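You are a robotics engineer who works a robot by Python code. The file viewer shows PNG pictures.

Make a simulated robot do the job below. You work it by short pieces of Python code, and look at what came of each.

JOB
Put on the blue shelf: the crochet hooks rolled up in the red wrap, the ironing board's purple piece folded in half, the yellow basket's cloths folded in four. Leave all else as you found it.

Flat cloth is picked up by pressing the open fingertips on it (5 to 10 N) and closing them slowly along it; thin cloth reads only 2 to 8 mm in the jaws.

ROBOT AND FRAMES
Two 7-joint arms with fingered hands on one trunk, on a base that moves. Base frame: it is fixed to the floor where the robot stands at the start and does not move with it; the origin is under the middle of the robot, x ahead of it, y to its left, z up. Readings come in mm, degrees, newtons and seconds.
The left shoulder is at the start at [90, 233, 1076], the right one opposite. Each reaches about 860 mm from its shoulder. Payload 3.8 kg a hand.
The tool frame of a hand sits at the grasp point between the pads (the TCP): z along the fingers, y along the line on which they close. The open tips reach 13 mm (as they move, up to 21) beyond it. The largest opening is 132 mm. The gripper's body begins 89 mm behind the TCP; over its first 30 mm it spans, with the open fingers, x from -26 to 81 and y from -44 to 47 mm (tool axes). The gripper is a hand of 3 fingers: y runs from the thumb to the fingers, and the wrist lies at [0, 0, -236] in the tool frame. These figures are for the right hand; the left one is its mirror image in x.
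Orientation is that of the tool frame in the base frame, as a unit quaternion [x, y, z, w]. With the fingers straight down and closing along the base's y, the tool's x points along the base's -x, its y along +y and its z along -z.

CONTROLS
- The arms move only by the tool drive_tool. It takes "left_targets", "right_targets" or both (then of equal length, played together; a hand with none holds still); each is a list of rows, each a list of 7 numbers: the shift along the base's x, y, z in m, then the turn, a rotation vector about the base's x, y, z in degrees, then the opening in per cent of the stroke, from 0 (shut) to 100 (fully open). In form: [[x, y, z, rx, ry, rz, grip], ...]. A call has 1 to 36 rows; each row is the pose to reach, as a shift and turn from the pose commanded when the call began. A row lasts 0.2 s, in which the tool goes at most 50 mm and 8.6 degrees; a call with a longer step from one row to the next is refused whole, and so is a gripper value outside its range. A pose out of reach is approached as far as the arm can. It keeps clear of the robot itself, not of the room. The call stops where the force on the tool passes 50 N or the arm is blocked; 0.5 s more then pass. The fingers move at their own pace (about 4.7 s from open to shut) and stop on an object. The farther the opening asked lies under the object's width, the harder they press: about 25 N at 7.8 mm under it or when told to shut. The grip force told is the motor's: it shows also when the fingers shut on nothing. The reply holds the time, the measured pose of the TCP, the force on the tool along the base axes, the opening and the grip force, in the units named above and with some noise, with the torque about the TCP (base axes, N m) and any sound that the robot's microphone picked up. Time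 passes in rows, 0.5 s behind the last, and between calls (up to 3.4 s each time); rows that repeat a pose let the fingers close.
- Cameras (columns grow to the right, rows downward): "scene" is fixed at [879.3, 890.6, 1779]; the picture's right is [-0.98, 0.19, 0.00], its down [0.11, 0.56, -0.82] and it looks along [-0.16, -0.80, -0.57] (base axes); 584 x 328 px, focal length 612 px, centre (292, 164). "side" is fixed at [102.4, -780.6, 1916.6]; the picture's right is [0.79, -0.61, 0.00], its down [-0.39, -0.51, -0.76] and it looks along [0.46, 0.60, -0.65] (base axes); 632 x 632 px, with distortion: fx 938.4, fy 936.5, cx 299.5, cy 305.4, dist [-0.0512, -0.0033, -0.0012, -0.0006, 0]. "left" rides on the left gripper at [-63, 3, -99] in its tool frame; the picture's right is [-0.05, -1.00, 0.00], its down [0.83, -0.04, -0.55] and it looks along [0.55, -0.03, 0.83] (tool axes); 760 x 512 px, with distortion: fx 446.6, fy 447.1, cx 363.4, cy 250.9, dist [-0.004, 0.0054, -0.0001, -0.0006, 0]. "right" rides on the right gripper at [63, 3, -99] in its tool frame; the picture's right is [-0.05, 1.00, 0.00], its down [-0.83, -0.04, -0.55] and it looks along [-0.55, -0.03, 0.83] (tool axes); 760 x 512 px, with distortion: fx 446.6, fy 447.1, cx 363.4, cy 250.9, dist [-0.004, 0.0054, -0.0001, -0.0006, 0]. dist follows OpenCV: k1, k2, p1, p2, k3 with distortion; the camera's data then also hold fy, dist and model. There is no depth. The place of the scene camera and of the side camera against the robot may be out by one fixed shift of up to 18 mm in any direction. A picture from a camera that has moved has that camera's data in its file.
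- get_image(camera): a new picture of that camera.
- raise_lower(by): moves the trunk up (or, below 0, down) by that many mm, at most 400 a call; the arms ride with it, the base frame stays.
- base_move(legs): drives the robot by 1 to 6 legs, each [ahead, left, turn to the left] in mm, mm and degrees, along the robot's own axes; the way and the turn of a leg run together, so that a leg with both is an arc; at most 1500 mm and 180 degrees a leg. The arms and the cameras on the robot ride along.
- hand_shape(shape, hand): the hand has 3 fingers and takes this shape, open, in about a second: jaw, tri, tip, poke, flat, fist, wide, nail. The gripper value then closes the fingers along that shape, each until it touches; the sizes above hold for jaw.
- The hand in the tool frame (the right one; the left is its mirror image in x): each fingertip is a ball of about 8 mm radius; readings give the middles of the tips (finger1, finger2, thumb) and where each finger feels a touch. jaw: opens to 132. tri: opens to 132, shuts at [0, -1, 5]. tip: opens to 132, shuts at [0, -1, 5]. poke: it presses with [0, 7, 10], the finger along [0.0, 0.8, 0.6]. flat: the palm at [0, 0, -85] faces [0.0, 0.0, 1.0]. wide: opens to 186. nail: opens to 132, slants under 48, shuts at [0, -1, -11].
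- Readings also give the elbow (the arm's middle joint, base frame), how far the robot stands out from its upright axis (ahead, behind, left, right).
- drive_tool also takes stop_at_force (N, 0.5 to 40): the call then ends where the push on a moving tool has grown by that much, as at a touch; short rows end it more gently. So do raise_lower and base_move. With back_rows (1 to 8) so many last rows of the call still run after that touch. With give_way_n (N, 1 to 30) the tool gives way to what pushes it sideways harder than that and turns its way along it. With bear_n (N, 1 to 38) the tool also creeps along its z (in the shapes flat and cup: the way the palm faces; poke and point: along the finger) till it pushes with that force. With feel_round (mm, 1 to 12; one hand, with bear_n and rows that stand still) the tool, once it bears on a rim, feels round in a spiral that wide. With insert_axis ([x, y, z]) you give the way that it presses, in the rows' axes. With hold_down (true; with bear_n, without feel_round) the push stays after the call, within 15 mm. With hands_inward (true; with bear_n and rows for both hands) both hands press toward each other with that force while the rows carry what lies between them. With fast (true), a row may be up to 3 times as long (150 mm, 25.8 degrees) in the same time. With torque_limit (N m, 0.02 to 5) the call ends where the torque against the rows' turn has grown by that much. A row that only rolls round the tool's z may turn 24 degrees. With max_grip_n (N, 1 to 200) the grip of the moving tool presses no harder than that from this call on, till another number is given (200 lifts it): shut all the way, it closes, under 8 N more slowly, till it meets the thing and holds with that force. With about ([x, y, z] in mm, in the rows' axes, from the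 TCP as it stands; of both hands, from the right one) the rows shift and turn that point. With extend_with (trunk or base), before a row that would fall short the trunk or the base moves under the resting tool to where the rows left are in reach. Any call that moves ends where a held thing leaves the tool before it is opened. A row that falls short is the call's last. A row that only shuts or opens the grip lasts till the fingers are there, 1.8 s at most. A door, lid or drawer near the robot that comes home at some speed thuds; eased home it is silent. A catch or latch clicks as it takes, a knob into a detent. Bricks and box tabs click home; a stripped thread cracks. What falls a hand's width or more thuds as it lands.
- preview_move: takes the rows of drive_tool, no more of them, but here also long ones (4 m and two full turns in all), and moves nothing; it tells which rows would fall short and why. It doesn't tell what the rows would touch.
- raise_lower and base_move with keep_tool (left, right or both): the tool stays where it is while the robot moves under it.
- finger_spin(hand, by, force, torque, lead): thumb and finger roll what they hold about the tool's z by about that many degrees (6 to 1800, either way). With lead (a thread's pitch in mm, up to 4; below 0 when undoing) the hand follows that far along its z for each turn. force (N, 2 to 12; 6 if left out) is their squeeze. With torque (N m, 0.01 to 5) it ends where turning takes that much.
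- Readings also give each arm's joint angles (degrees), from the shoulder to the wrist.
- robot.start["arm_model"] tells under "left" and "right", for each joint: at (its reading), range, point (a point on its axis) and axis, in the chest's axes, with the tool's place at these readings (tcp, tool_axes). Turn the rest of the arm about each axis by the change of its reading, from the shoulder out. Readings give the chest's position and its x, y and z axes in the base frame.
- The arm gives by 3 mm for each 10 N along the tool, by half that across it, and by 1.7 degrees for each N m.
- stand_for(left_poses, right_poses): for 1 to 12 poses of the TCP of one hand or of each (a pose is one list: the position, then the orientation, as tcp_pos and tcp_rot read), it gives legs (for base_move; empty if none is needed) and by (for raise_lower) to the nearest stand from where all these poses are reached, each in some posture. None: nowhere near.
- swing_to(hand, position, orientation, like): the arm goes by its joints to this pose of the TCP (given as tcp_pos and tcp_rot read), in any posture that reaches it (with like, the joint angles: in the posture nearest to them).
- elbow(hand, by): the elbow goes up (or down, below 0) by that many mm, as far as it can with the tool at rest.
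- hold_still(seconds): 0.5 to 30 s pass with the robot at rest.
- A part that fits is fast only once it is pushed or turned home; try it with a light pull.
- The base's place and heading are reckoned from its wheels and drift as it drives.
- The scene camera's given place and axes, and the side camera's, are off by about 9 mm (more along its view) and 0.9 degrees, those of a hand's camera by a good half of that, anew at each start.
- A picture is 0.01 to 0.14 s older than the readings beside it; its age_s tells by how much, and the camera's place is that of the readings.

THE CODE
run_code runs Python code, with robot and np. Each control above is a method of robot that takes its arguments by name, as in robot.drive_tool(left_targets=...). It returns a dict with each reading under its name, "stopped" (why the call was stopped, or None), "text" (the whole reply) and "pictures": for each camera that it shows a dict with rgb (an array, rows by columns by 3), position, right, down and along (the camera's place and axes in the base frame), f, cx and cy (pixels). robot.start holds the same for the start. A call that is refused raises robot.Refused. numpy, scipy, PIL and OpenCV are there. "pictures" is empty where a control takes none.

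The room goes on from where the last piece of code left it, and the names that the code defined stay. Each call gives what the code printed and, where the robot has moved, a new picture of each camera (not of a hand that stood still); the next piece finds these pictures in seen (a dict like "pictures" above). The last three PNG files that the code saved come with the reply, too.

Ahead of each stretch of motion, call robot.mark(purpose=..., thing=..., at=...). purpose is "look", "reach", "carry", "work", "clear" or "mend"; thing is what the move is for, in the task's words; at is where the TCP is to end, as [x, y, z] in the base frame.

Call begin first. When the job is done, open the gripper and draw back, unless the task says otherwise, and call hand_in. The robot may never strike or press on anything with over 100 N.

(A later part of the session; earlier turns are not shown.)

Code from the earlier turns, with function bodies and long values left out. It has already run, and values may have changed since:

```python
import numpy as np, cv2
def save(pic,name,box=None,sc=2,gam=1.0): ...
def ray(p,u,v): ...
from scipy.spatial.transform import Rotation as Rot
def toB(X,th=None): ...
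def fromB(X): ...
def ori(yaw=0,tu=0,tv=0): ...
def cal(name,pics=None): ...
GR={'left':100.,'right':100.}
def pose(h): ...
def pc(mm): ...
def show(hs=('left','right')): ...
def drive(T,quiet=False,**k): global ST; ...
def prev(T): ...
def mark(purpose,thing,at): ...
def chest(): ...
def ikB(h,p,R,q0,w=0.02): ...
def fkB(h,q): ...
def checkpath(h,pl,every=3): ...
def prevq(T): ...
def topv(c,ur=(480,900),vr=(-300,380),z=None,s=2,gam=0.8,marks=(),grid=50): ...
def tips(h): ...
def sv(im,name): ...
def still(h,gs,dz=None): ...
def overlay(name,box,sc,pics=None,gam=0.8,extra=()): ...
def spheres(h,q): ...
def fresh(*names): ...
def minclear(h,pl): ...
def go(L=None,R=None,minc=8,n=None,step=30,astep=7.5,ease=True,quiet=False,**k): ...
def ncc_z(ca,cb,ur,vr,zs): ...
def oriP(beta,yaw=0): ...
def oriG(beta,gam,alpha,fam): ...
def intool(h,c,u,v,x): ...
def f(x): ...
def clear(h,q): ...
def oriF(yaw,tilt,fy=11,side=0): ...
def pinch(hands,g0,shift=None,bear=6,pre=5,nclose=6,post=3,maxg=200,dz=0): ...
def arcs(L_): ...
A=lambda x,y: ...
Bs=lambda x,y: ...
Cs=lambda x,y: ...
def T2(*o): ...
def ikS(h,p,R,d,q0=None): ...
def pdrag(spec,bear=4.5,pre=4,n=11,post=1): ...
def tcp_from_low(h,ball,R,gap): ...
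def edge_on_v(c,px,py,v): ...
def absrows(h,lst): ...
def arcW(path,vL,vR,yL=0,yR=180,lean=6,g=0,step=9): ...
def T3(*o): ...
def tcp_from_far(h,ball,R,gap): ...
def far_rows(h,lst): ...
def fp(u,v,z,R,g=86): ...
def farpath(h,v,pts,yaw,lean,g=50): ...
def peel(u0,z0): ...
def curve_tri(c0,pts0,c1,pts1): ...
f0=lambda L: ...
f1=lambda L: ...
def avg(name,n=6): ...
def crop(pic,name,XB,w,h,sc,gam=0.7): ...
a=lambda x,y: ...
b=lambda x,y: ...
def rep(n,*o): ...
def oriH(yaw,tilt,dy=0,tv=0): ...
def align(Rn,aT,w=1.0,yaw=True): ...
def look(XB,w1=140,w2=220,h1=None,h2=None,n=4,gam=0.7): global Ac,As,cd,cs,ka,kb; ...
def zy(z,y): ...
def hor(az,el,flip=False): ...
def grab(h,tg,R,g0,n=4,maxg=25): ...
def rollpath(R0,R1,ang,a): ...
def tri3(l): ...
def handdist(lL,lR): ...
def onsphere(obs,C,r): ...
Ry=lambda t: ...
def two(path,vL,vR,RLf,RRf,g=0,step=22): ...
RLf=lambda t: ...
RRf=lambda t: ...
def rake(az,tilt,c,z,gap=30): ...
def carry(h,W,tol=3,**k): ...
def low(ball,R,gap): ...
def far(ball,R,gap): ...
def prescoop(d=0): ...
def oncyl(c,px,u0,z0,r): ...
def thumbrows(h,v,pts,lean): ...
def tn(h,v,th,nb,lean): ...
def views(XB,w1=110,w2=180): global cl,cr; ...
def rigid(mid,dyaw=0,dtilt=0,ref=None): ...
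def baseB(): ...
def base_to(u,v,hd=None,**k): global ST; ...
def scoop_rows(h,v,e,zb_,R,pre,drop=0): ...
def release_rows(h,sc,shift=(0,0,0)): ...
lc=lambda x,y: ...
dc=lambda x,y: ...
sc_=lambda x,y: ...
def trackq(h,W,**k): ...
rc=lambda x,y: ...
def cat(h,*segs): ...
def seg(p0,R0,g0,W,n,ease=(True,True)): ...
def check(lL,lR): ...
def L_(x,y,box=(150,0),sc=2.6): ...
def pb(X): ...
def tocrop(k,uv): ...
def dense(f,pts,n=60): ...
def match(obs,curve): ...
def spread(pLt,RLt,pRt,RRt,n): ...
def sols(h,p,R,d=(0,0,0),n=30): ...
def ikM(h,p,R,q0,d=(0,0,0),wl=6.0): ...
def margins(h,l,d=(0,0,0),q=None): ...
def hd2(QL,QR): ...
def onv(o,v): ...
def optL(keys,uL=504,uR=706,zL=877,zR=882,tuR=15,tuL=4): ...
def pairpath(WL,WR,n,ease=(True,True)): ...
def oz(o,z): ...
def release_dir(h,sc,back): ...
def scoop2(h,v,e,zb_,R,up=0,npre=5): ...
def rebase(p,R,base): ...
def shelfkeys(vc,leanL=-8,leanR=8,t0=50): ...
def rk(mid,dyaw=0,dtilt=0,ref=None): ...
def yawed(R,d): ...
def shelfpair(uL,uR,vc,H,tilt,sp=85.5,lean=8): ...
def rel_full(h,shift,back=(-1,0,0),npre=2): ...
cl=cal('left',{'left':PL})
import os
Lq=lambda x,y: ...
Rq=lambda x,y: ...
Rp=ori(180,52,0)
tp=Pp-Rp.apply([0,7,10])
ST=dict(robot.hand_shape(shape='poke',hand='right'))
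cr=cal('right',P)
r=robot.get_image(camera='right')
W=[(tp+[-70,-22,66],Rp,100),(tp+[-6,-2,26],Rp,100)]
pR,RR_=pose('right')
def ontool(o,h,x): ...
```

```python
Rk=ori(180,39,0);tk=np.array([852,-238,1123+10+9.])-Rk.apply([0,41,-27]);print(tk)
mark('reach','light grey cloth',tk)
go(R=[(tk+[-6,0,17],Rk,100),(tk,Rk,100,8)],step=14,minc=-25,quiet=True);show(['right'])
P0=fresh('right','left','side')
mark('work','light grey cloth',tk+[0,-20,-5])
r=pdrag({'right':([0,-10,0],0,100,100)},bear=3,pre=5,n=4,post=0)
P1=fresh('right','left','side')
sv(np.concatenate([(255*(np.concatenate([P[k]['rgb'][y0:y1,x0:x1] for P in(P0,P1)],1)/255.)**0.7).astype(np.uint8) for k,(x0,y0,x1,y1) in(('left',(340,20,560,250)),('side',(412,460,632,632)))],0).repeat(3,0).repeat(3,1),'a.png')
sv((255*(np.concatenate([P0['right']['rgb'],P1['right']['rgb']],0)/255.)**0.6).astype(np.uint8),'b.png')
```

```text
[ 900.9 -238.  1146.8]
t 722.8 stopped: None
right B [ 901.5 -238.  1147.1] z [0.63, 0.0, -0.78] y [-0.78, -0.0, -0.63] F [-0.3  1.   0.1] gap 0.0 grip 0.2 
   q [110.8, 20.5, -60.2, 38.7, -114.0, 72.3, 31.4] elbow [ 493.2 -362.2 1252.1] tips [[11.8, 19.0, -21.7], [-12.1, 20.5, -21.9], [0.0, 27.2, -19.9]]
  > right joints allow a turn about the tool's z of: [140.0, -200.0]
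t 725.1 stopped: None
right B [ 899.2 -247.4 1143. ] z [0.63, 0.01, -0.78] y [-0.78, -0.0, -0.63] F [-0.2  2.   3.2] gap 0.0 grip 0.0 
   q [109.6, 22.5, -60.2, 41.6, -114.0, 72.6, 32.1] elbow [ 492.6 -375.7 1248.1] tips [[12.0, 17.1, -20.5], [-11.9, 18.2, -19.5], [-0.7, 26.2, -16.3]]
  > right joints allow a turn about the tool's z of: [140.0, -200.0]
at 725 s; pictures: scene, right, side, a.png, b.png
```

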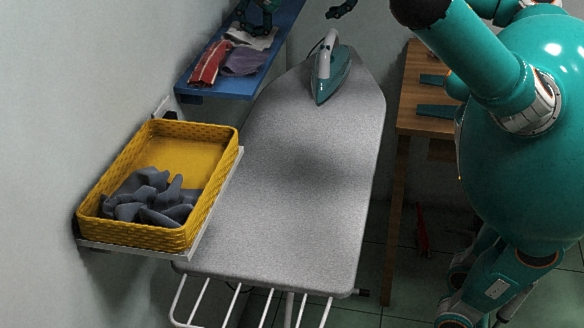

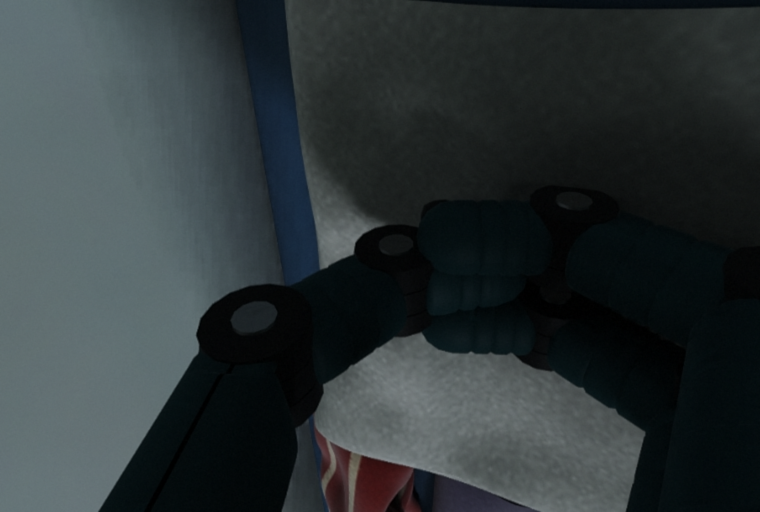

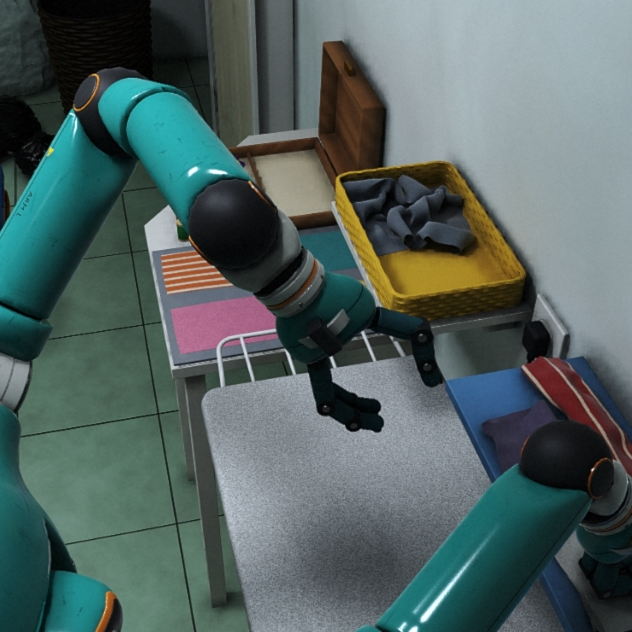

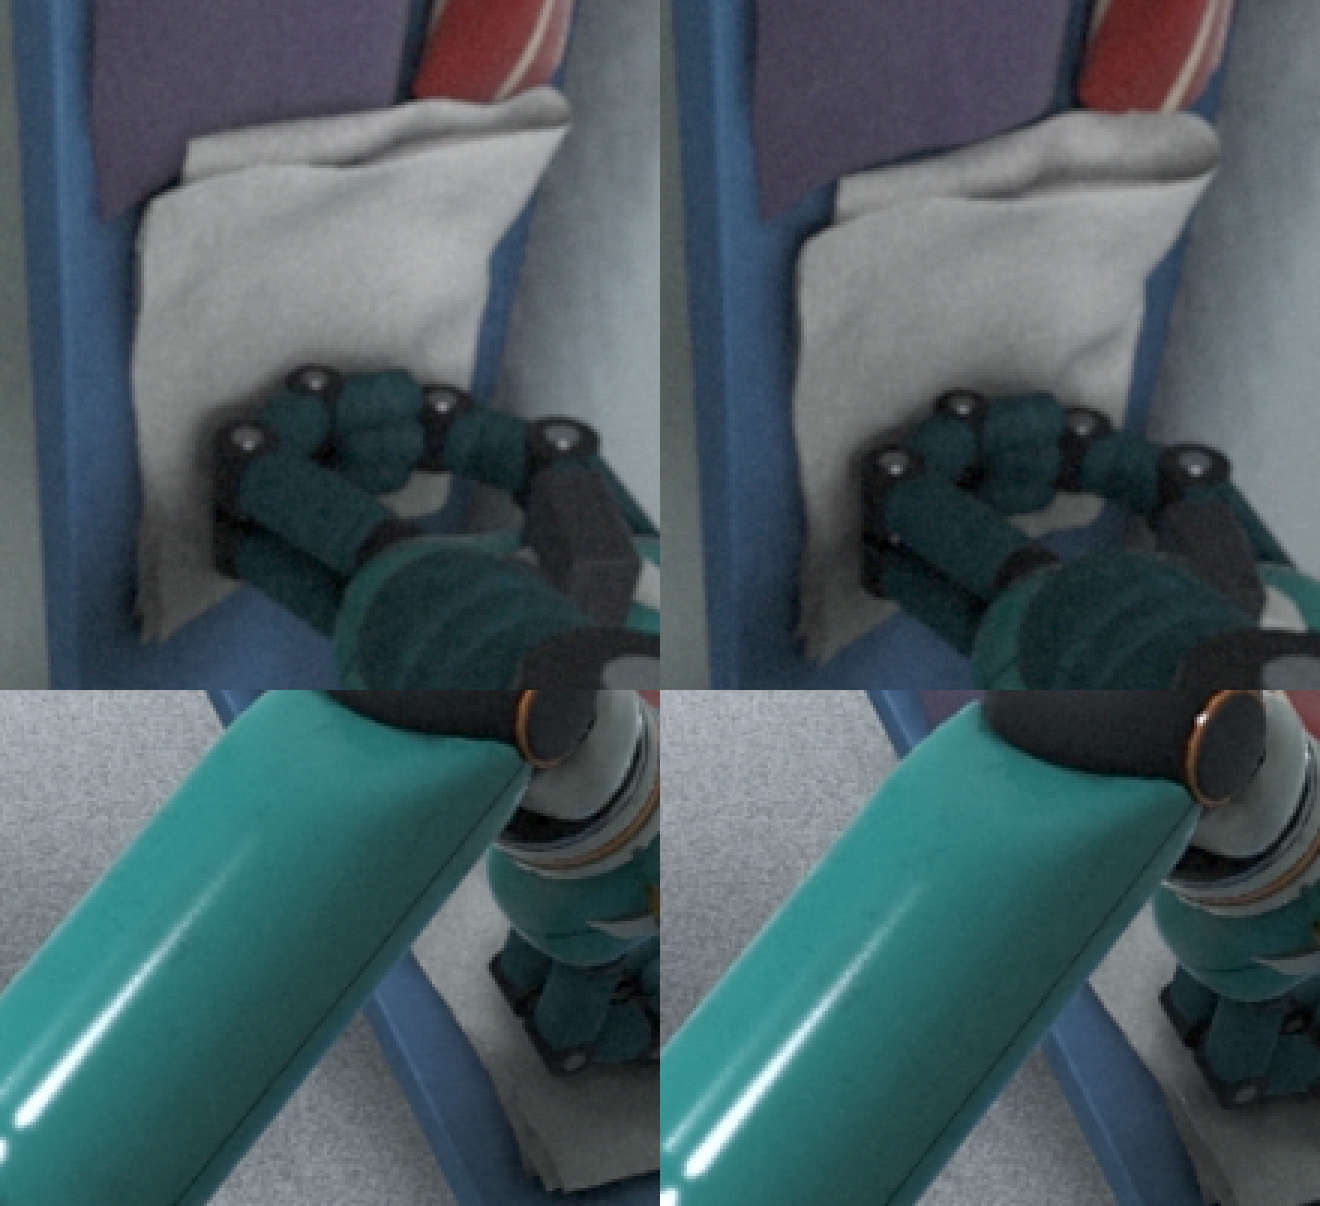

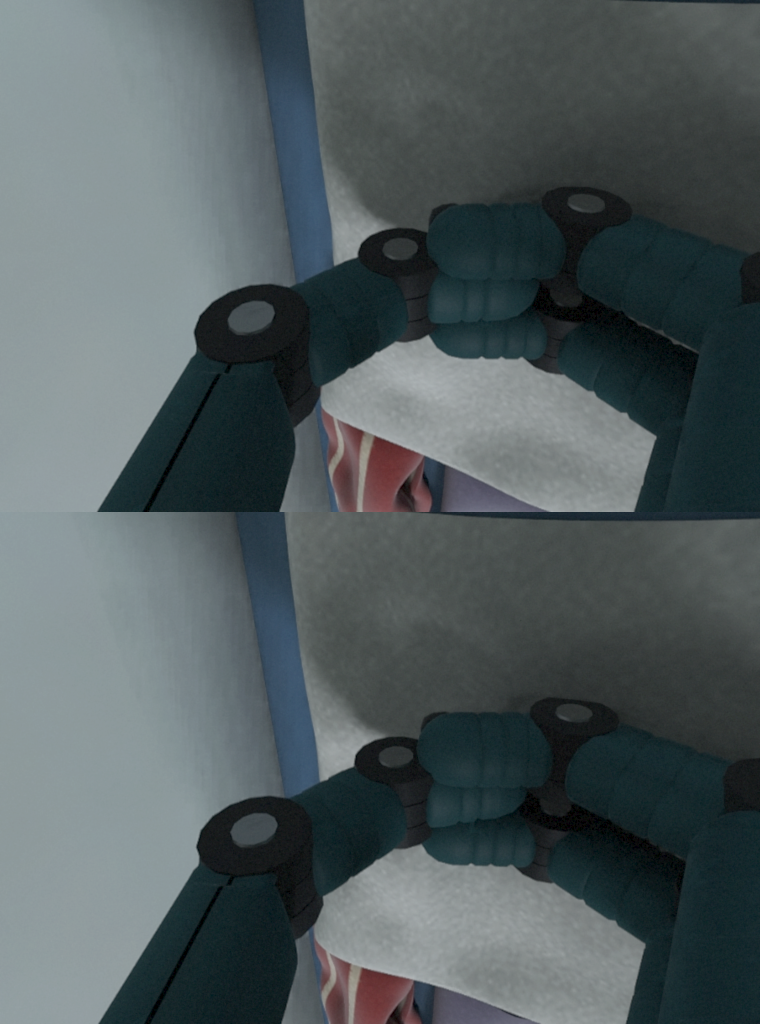

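```python
r=pdrag({'right':([0,-12,0],0,100,100)},bear=3,pre=1,n=4,post=0)
P2=fresh('right','left','scene')
sv((255*(np.concatenate([P[k]['rgb'][20:250,340:560] for P,k in((P1,'left'),(P2,'left'))],1)/255.)**0.7).astype(np.uint8).repeat(3,0).repeat(3,1),'a.png')
S=avg('scene',5);save(S,'b.png',box=(195,10,295,85),sc=10,gam=0.7)
```

```text
t 726.6 stopped: None
right B [ 899.2 -259.4 1142.6] z [0.63, 0.0, -0.78] y [-0.78, -0.0, -0.63] F [-0.4  1.8  2.7] gap 0.0 grip 0.0 
   q [108.9, 24.2, -60.1, 43.0, -113.8, 72.5, 31.6] elbow [ 492.5 -385.6 1247.1] tips [[11.5, 14.8, -19.1], [-11.6, 16.2, -19.8], [0.1, 24.4, -15.2]]
  > right joints allow a turn about the tool's z of: [140.0, -200.0]
at 727 s; pictures: scene, right, side, a.png, b.png
```

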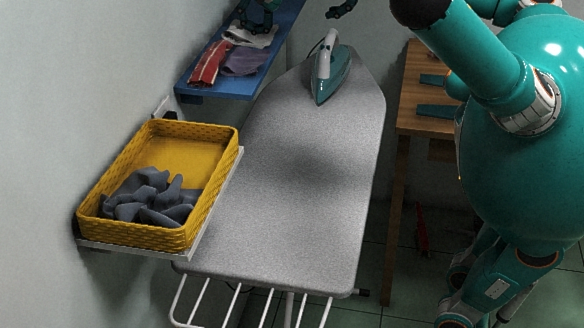

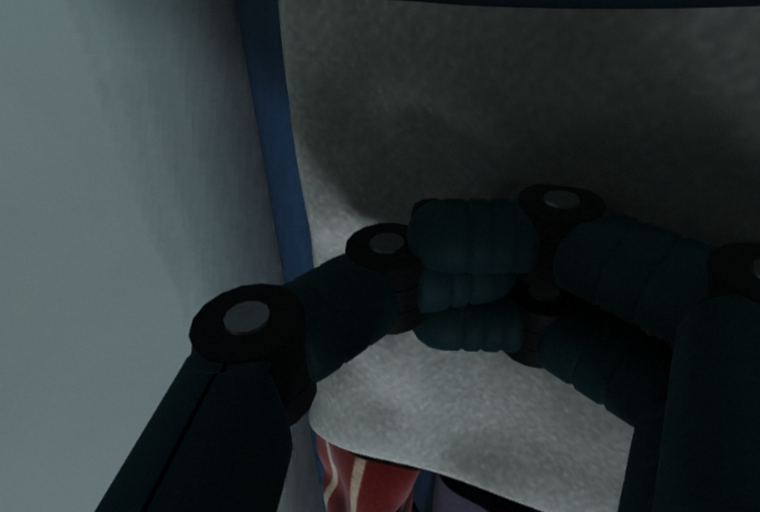

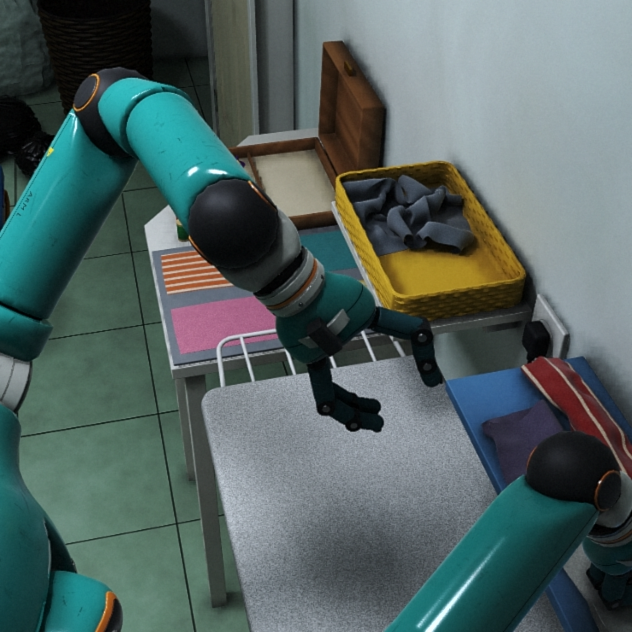

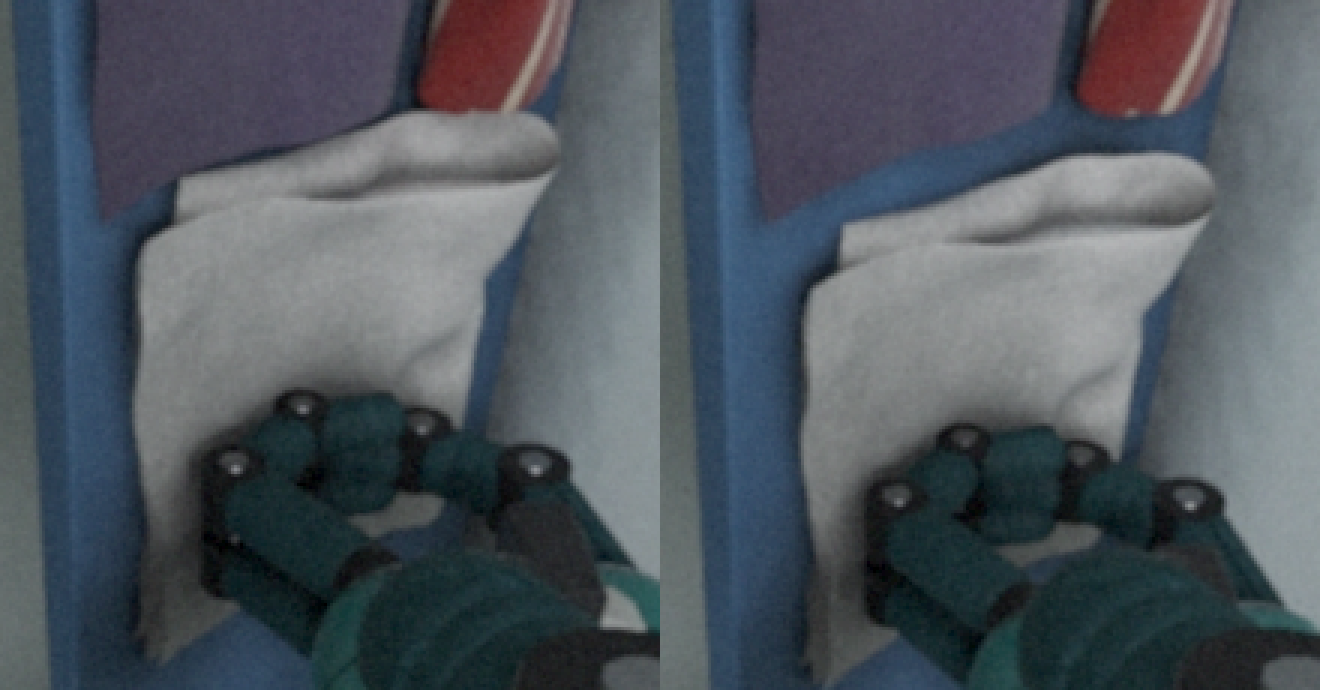

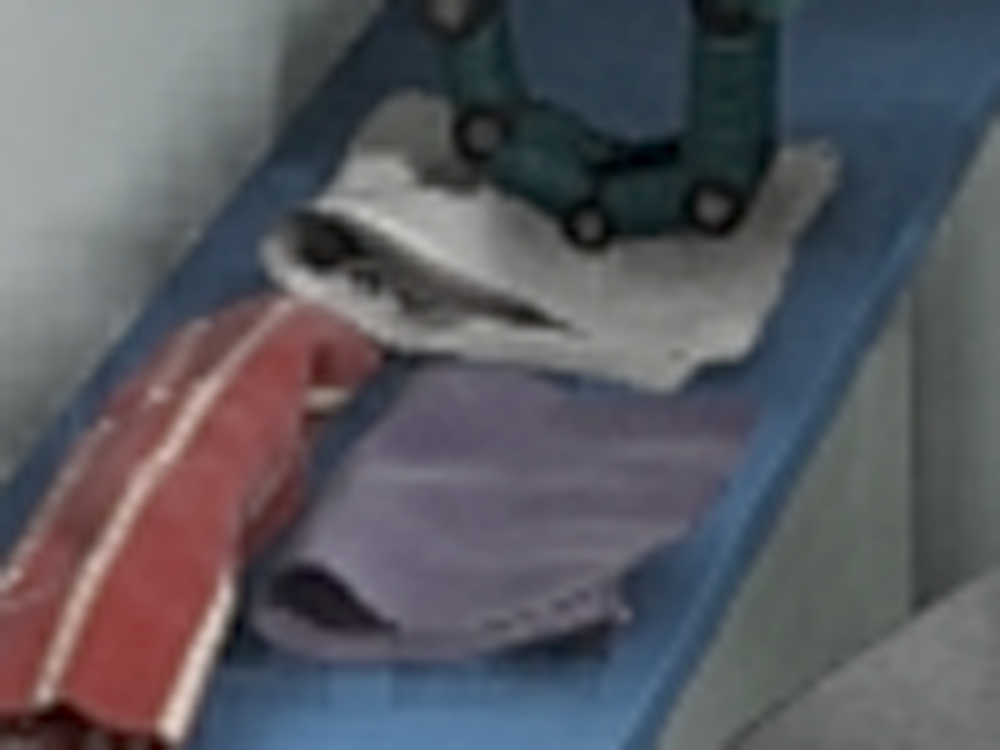

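```python
pR,RR_=pose('right')
mark('clear','light grey cloth',[640,-310,1255])
go(R=[(pR+[-3,0,16],RR_,100,10),(pR+[-50,-8,62],RR_,100),([640,-310,1255],ori(176,42,10),100)],step=30,minc=-30,quiet=True)
ST=dict(robot.hand_shape(shape='jaw',hand='right'));GR['right']=100;show(['right'])
PL=avg('left',6);cl=cal('left',{'left':PL});PR=avg('right',6);cr=cal('right',{'right':PR})
save(PL,'c.png',box=(350,10,560,270),sc=4,gam=0.7)
save(PR,'d.png',box=(150,0,420,300),sc=3.6,gam=0.7)
look([880,-190,1130],w1=70,w2=200,n=8);os.remove('b.png')
```

```text
t 730.6 stopped: None
right B [ 640.9 -310.6 1254.1] z [0.67, 0.15, -0.73] y [-0.74, 0.13, -0.66] F [-0.3  0.9  0. ] gap 132.0 grip 0.1 
   q [102.0, 64.6, -40.8, 113.8, -96.4, 91.3, 66.8] elbow [ 379.9 -584.5 1275.2] tips [[12.4, 76.7, 4.1], [-12.7, 77.3, 4.3], [-0.6, -75.0, 5.2]]
at 731 s; pictures: scene, right, side, c.png, d.png, a.png
```

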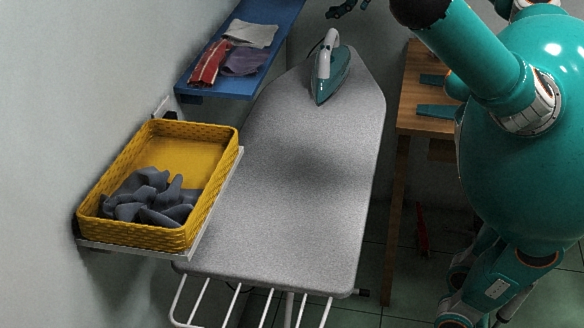

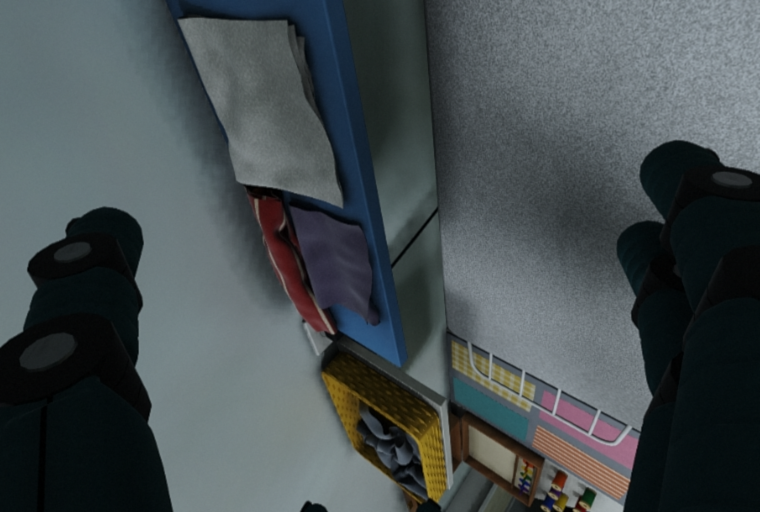

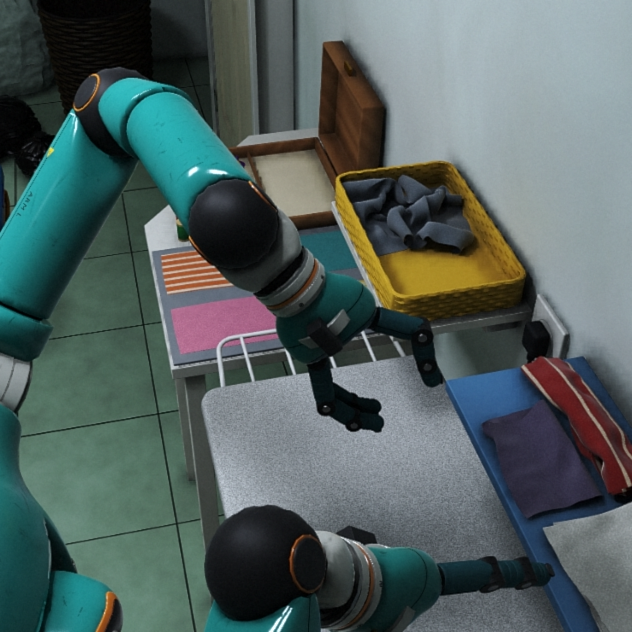

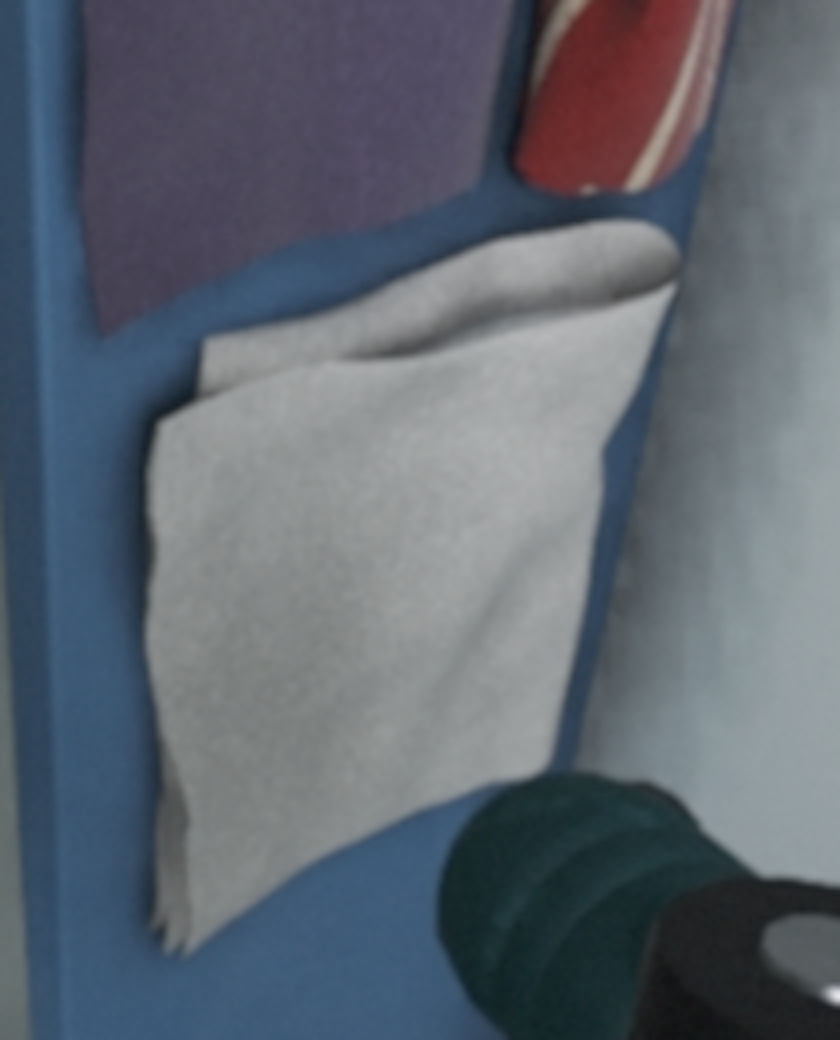

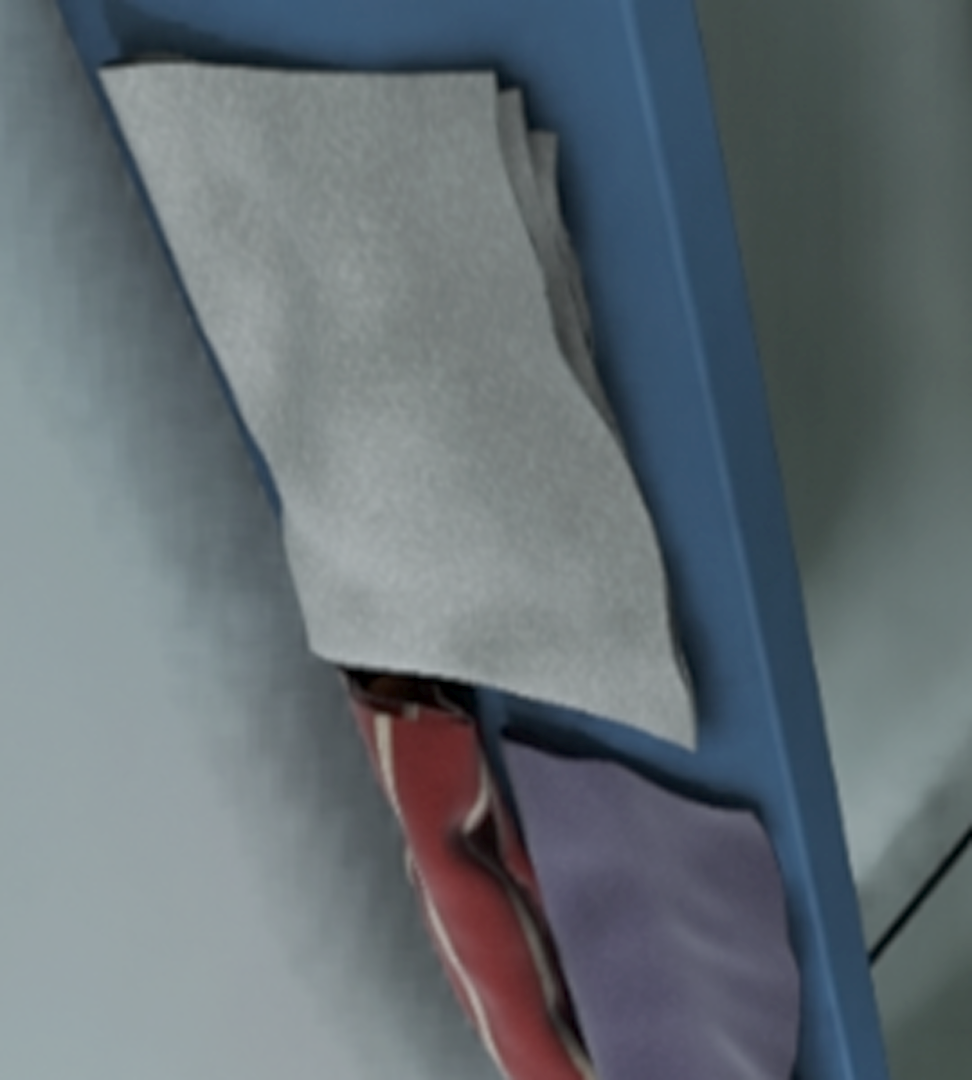

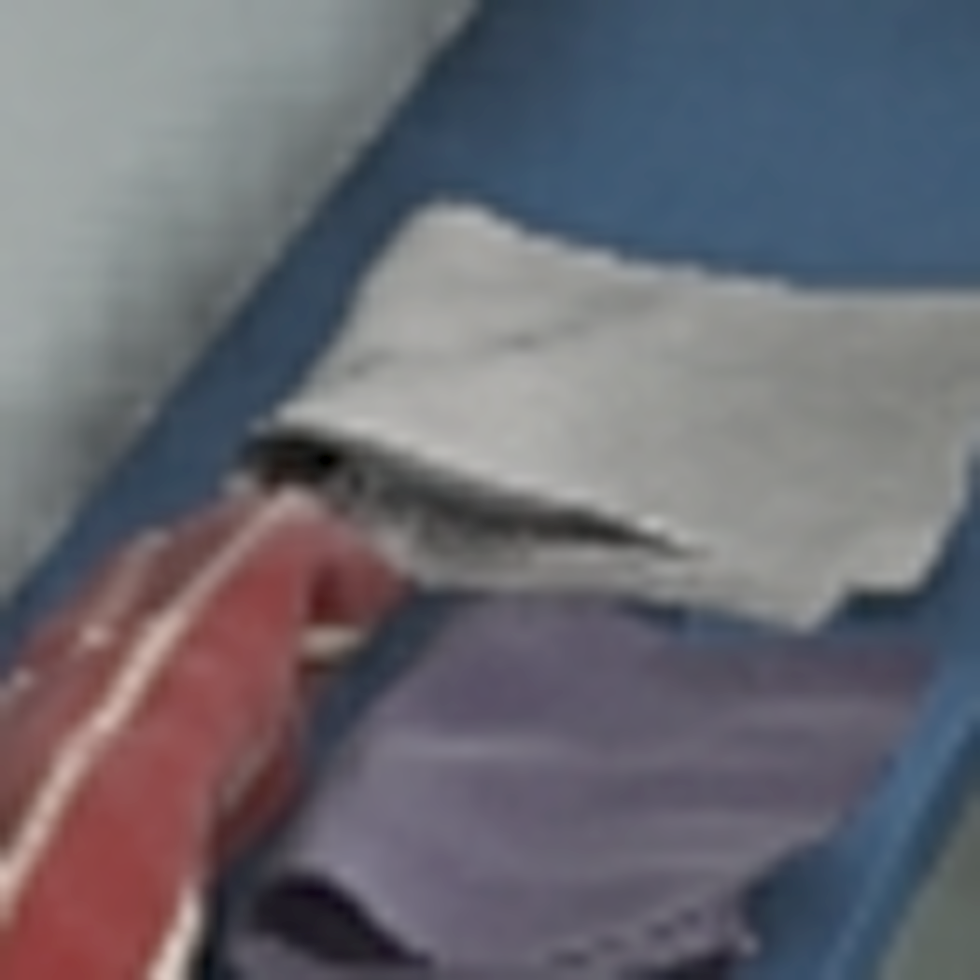

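```python
Lq=lambda x,y:(cl,350+(x+.5)/4-.5,10+(y+.5)/4-.5);Rq=lambda x,y:(cr,150+(x+.5)/3.6-.5,(y+.5)/3.6-.5)
print('front right',T3(Lq(187,955),Rq(495,73)),'back right',T3(Lq(550,765),Rq(100,70)),'back left',T3(Lq(675,288),Rq(312,652)),T3(Lq(675,288),a(275,415)),'front left',T3(Lq(158,420),Rq(696,750)))
look([860,420,1105],w1=120,w2=160,h1=90,h2=110,n=12,gam=0.5)
```

```text
front right (array([ 813.4, -309.1, 1122.9]), [3.6, 3.6]) back right (array([ 929.4, -307.3, 1131.8]), [5.4, 5.4]) back left (array([ 916.8, -172.7, 1147.5]), [6.2, 6.2]) (array([ 913.2, -171.4, 1147.2]), [3.9, 3.9]) front left (array([ 801.1, -167.8, 1127.4]), [4.9, 4.9])
at 731 s; pictures: a.png, b.png
```

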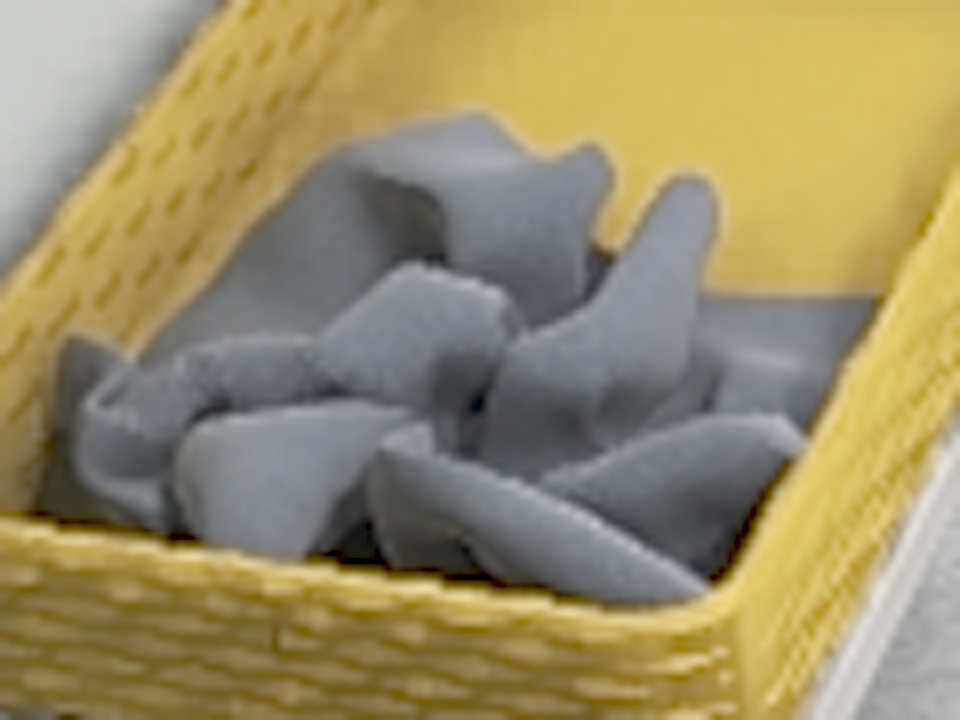

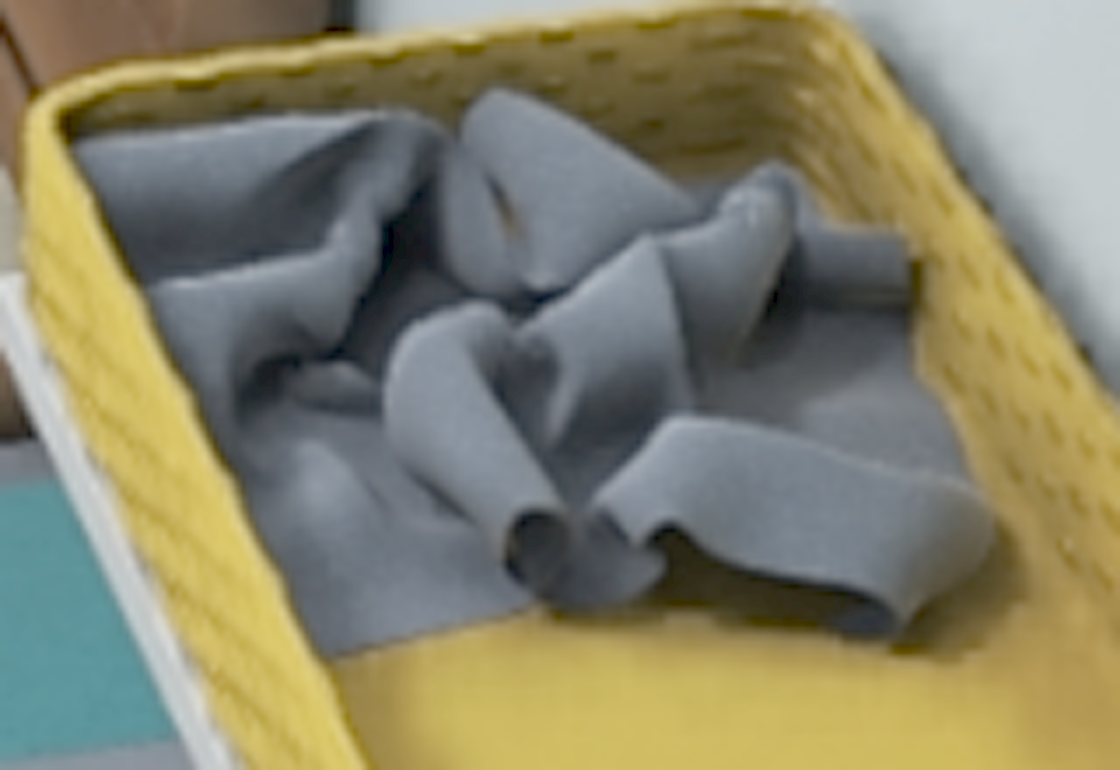

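```python
print('tube end top',T3(b(535,510),a(695,182)))
cS=dense(b,[(535,510),(490,440),(445,370),(450,325),(490,310)],80)
match([a(690,180),a(660,215),a(625,265),a(590,305),a(540,330)],cS)
print('tall ridge',T3(b(648,238),a(420,265)),'flap corner',T3(b(605,500),a(595,150)),'flap top',T3(b(680,420),a(440,195)),T3(b(920,480),a(350,160)))
print('near right flat edge',oz(b(335,655),1089),oz(b(530,608),1089),oz(a(715,297),1089),oz(a(880,298),1089))
for tu,tv in((20,8),(22,10),(15,10)):
    R=ori(180,tu,tv);q,e=ikM('left',[848,388,1100],R,ST['left_joint angles']);print(tu,tv,np.round(q),round(e,1),clear('left',q))
```

```text
tube end top (array([ 832. ,  362.6, 1117. ]), [0.8, 0.8])
(array([ 827.2,  374. , 1126.1]), 0.0, 23)
(array([ 824. ,  397.7, 1134.4]), 0.0, 57)
(array([ 828.3,  409. , 1128.6]), 0.0, 60)
(array([ 832.4,  419.6, 1125.1]), 0.1, 65)
(array([ 841.2,  426.7, 1122.3]), 0.2, 75)
tall ridge (array([ 872.6,  423.5, 1135.6]), [4.8, 4.8]) flap corner (array([ 851.1,  362.3, 1119.9]), [4.0, 4.0]) flap top (array([ 876.8,  386.4, 1120.2]), [5.1, 5.1]) (array([ 916.4,  362.3, 1110.6]), [1.3, 1.3])
near right flat edge [ 790.8  360.5 1089. ] [ 835.2  366.7 1089. ] [ 827.7  368.3 1089. ] [ 791.1  360.9 1089. ]
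20 8 [  98.   88.  -79.   63.   90.  -78. -170.] 14.6 (-22, 'fing', 'basket')
22 10 [ 100.   88.  -84.   64.   90.  -76. -170.] 6.5 (-22, 'fing', 'basket')
15 10 [ 102.   85.  -85.   59.   90.  -82. -170.] 21.4 (-22, 'fing', 'basket')
at 731 s; pictures: none, as the robot has not moved
```

```python
def oriT(yaw,tilt):
    """hand down, closing axis level along yaw, fingers tilted about that axis toward the wall"""
    R=ori(yaw,0,0);y=R.apply([0,1,0]);s=1 if (Rot.from_rotvec(y*0.1)*R).apply([0,0,1])[0]>0 else -1
    return Rot.from_rotvec(y*s*np.radians(tilt))*R
Rf=oriT(-108,24);print(Rf.as_matrix().round(2))
tg=np.array([888,368,1102.]);hov=tg-Rf.apply([0,0,1])*85
for p in(hov,tg):
    pp,RR=rebase(p,Rf,(185,-10,-10.8));q,e=ikM('left',pp,RR,ST['left_joint angles']);print(np.round(q),round(e,1))
mark('reach','dark grey cloth',hov)
base_to(185,-10)
go(L=[([760,190,1262],ori(215,30,-4),pc(58)),([830,345,1225],oriT(-112,25),pc(58)),(hov,Rf,pc(58))],step=30)
views([885,380,1110],90,130)
```

```text
[[ 0.9 -0.3  0.4]
 [-0.3 -0.9 -0.1]
 [ 0.4  0.  -0.9]]
[ 122.   83. -103.   57.  115.  -78. -100.] 0.0
[ 112.   79. -102.   55.  117.  -69. -101.] 0.0
base [182.9 -12.4 -10.3] None
left clear (34, 'fing', 'basket', 16) ikerr 0.0
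t 737.2 stopped: None
left B [ 854.9  378.9 1179.9] z [0.39, -0.12, -0.91] y [-0.31, -0.95, -0.0] F [-1.9  1.9  0.6] gap 57.5 grip 0.1 
   q [121.8, 82.9, -102.5, 56.9, 114.7, -78.3, -100.3] elbow [ 472.9  420.4 1323. ] tips [[-11.2, 35.7, 4.5], [12.6, 36.6, 5.3], [0.0, -38.7, 3.5]]
  > left joints allow a turn about the tool's z of: [70.0, -280.0]
at 737 s; pictures: scene, right, left, side, a.png, b.png, c.png
```

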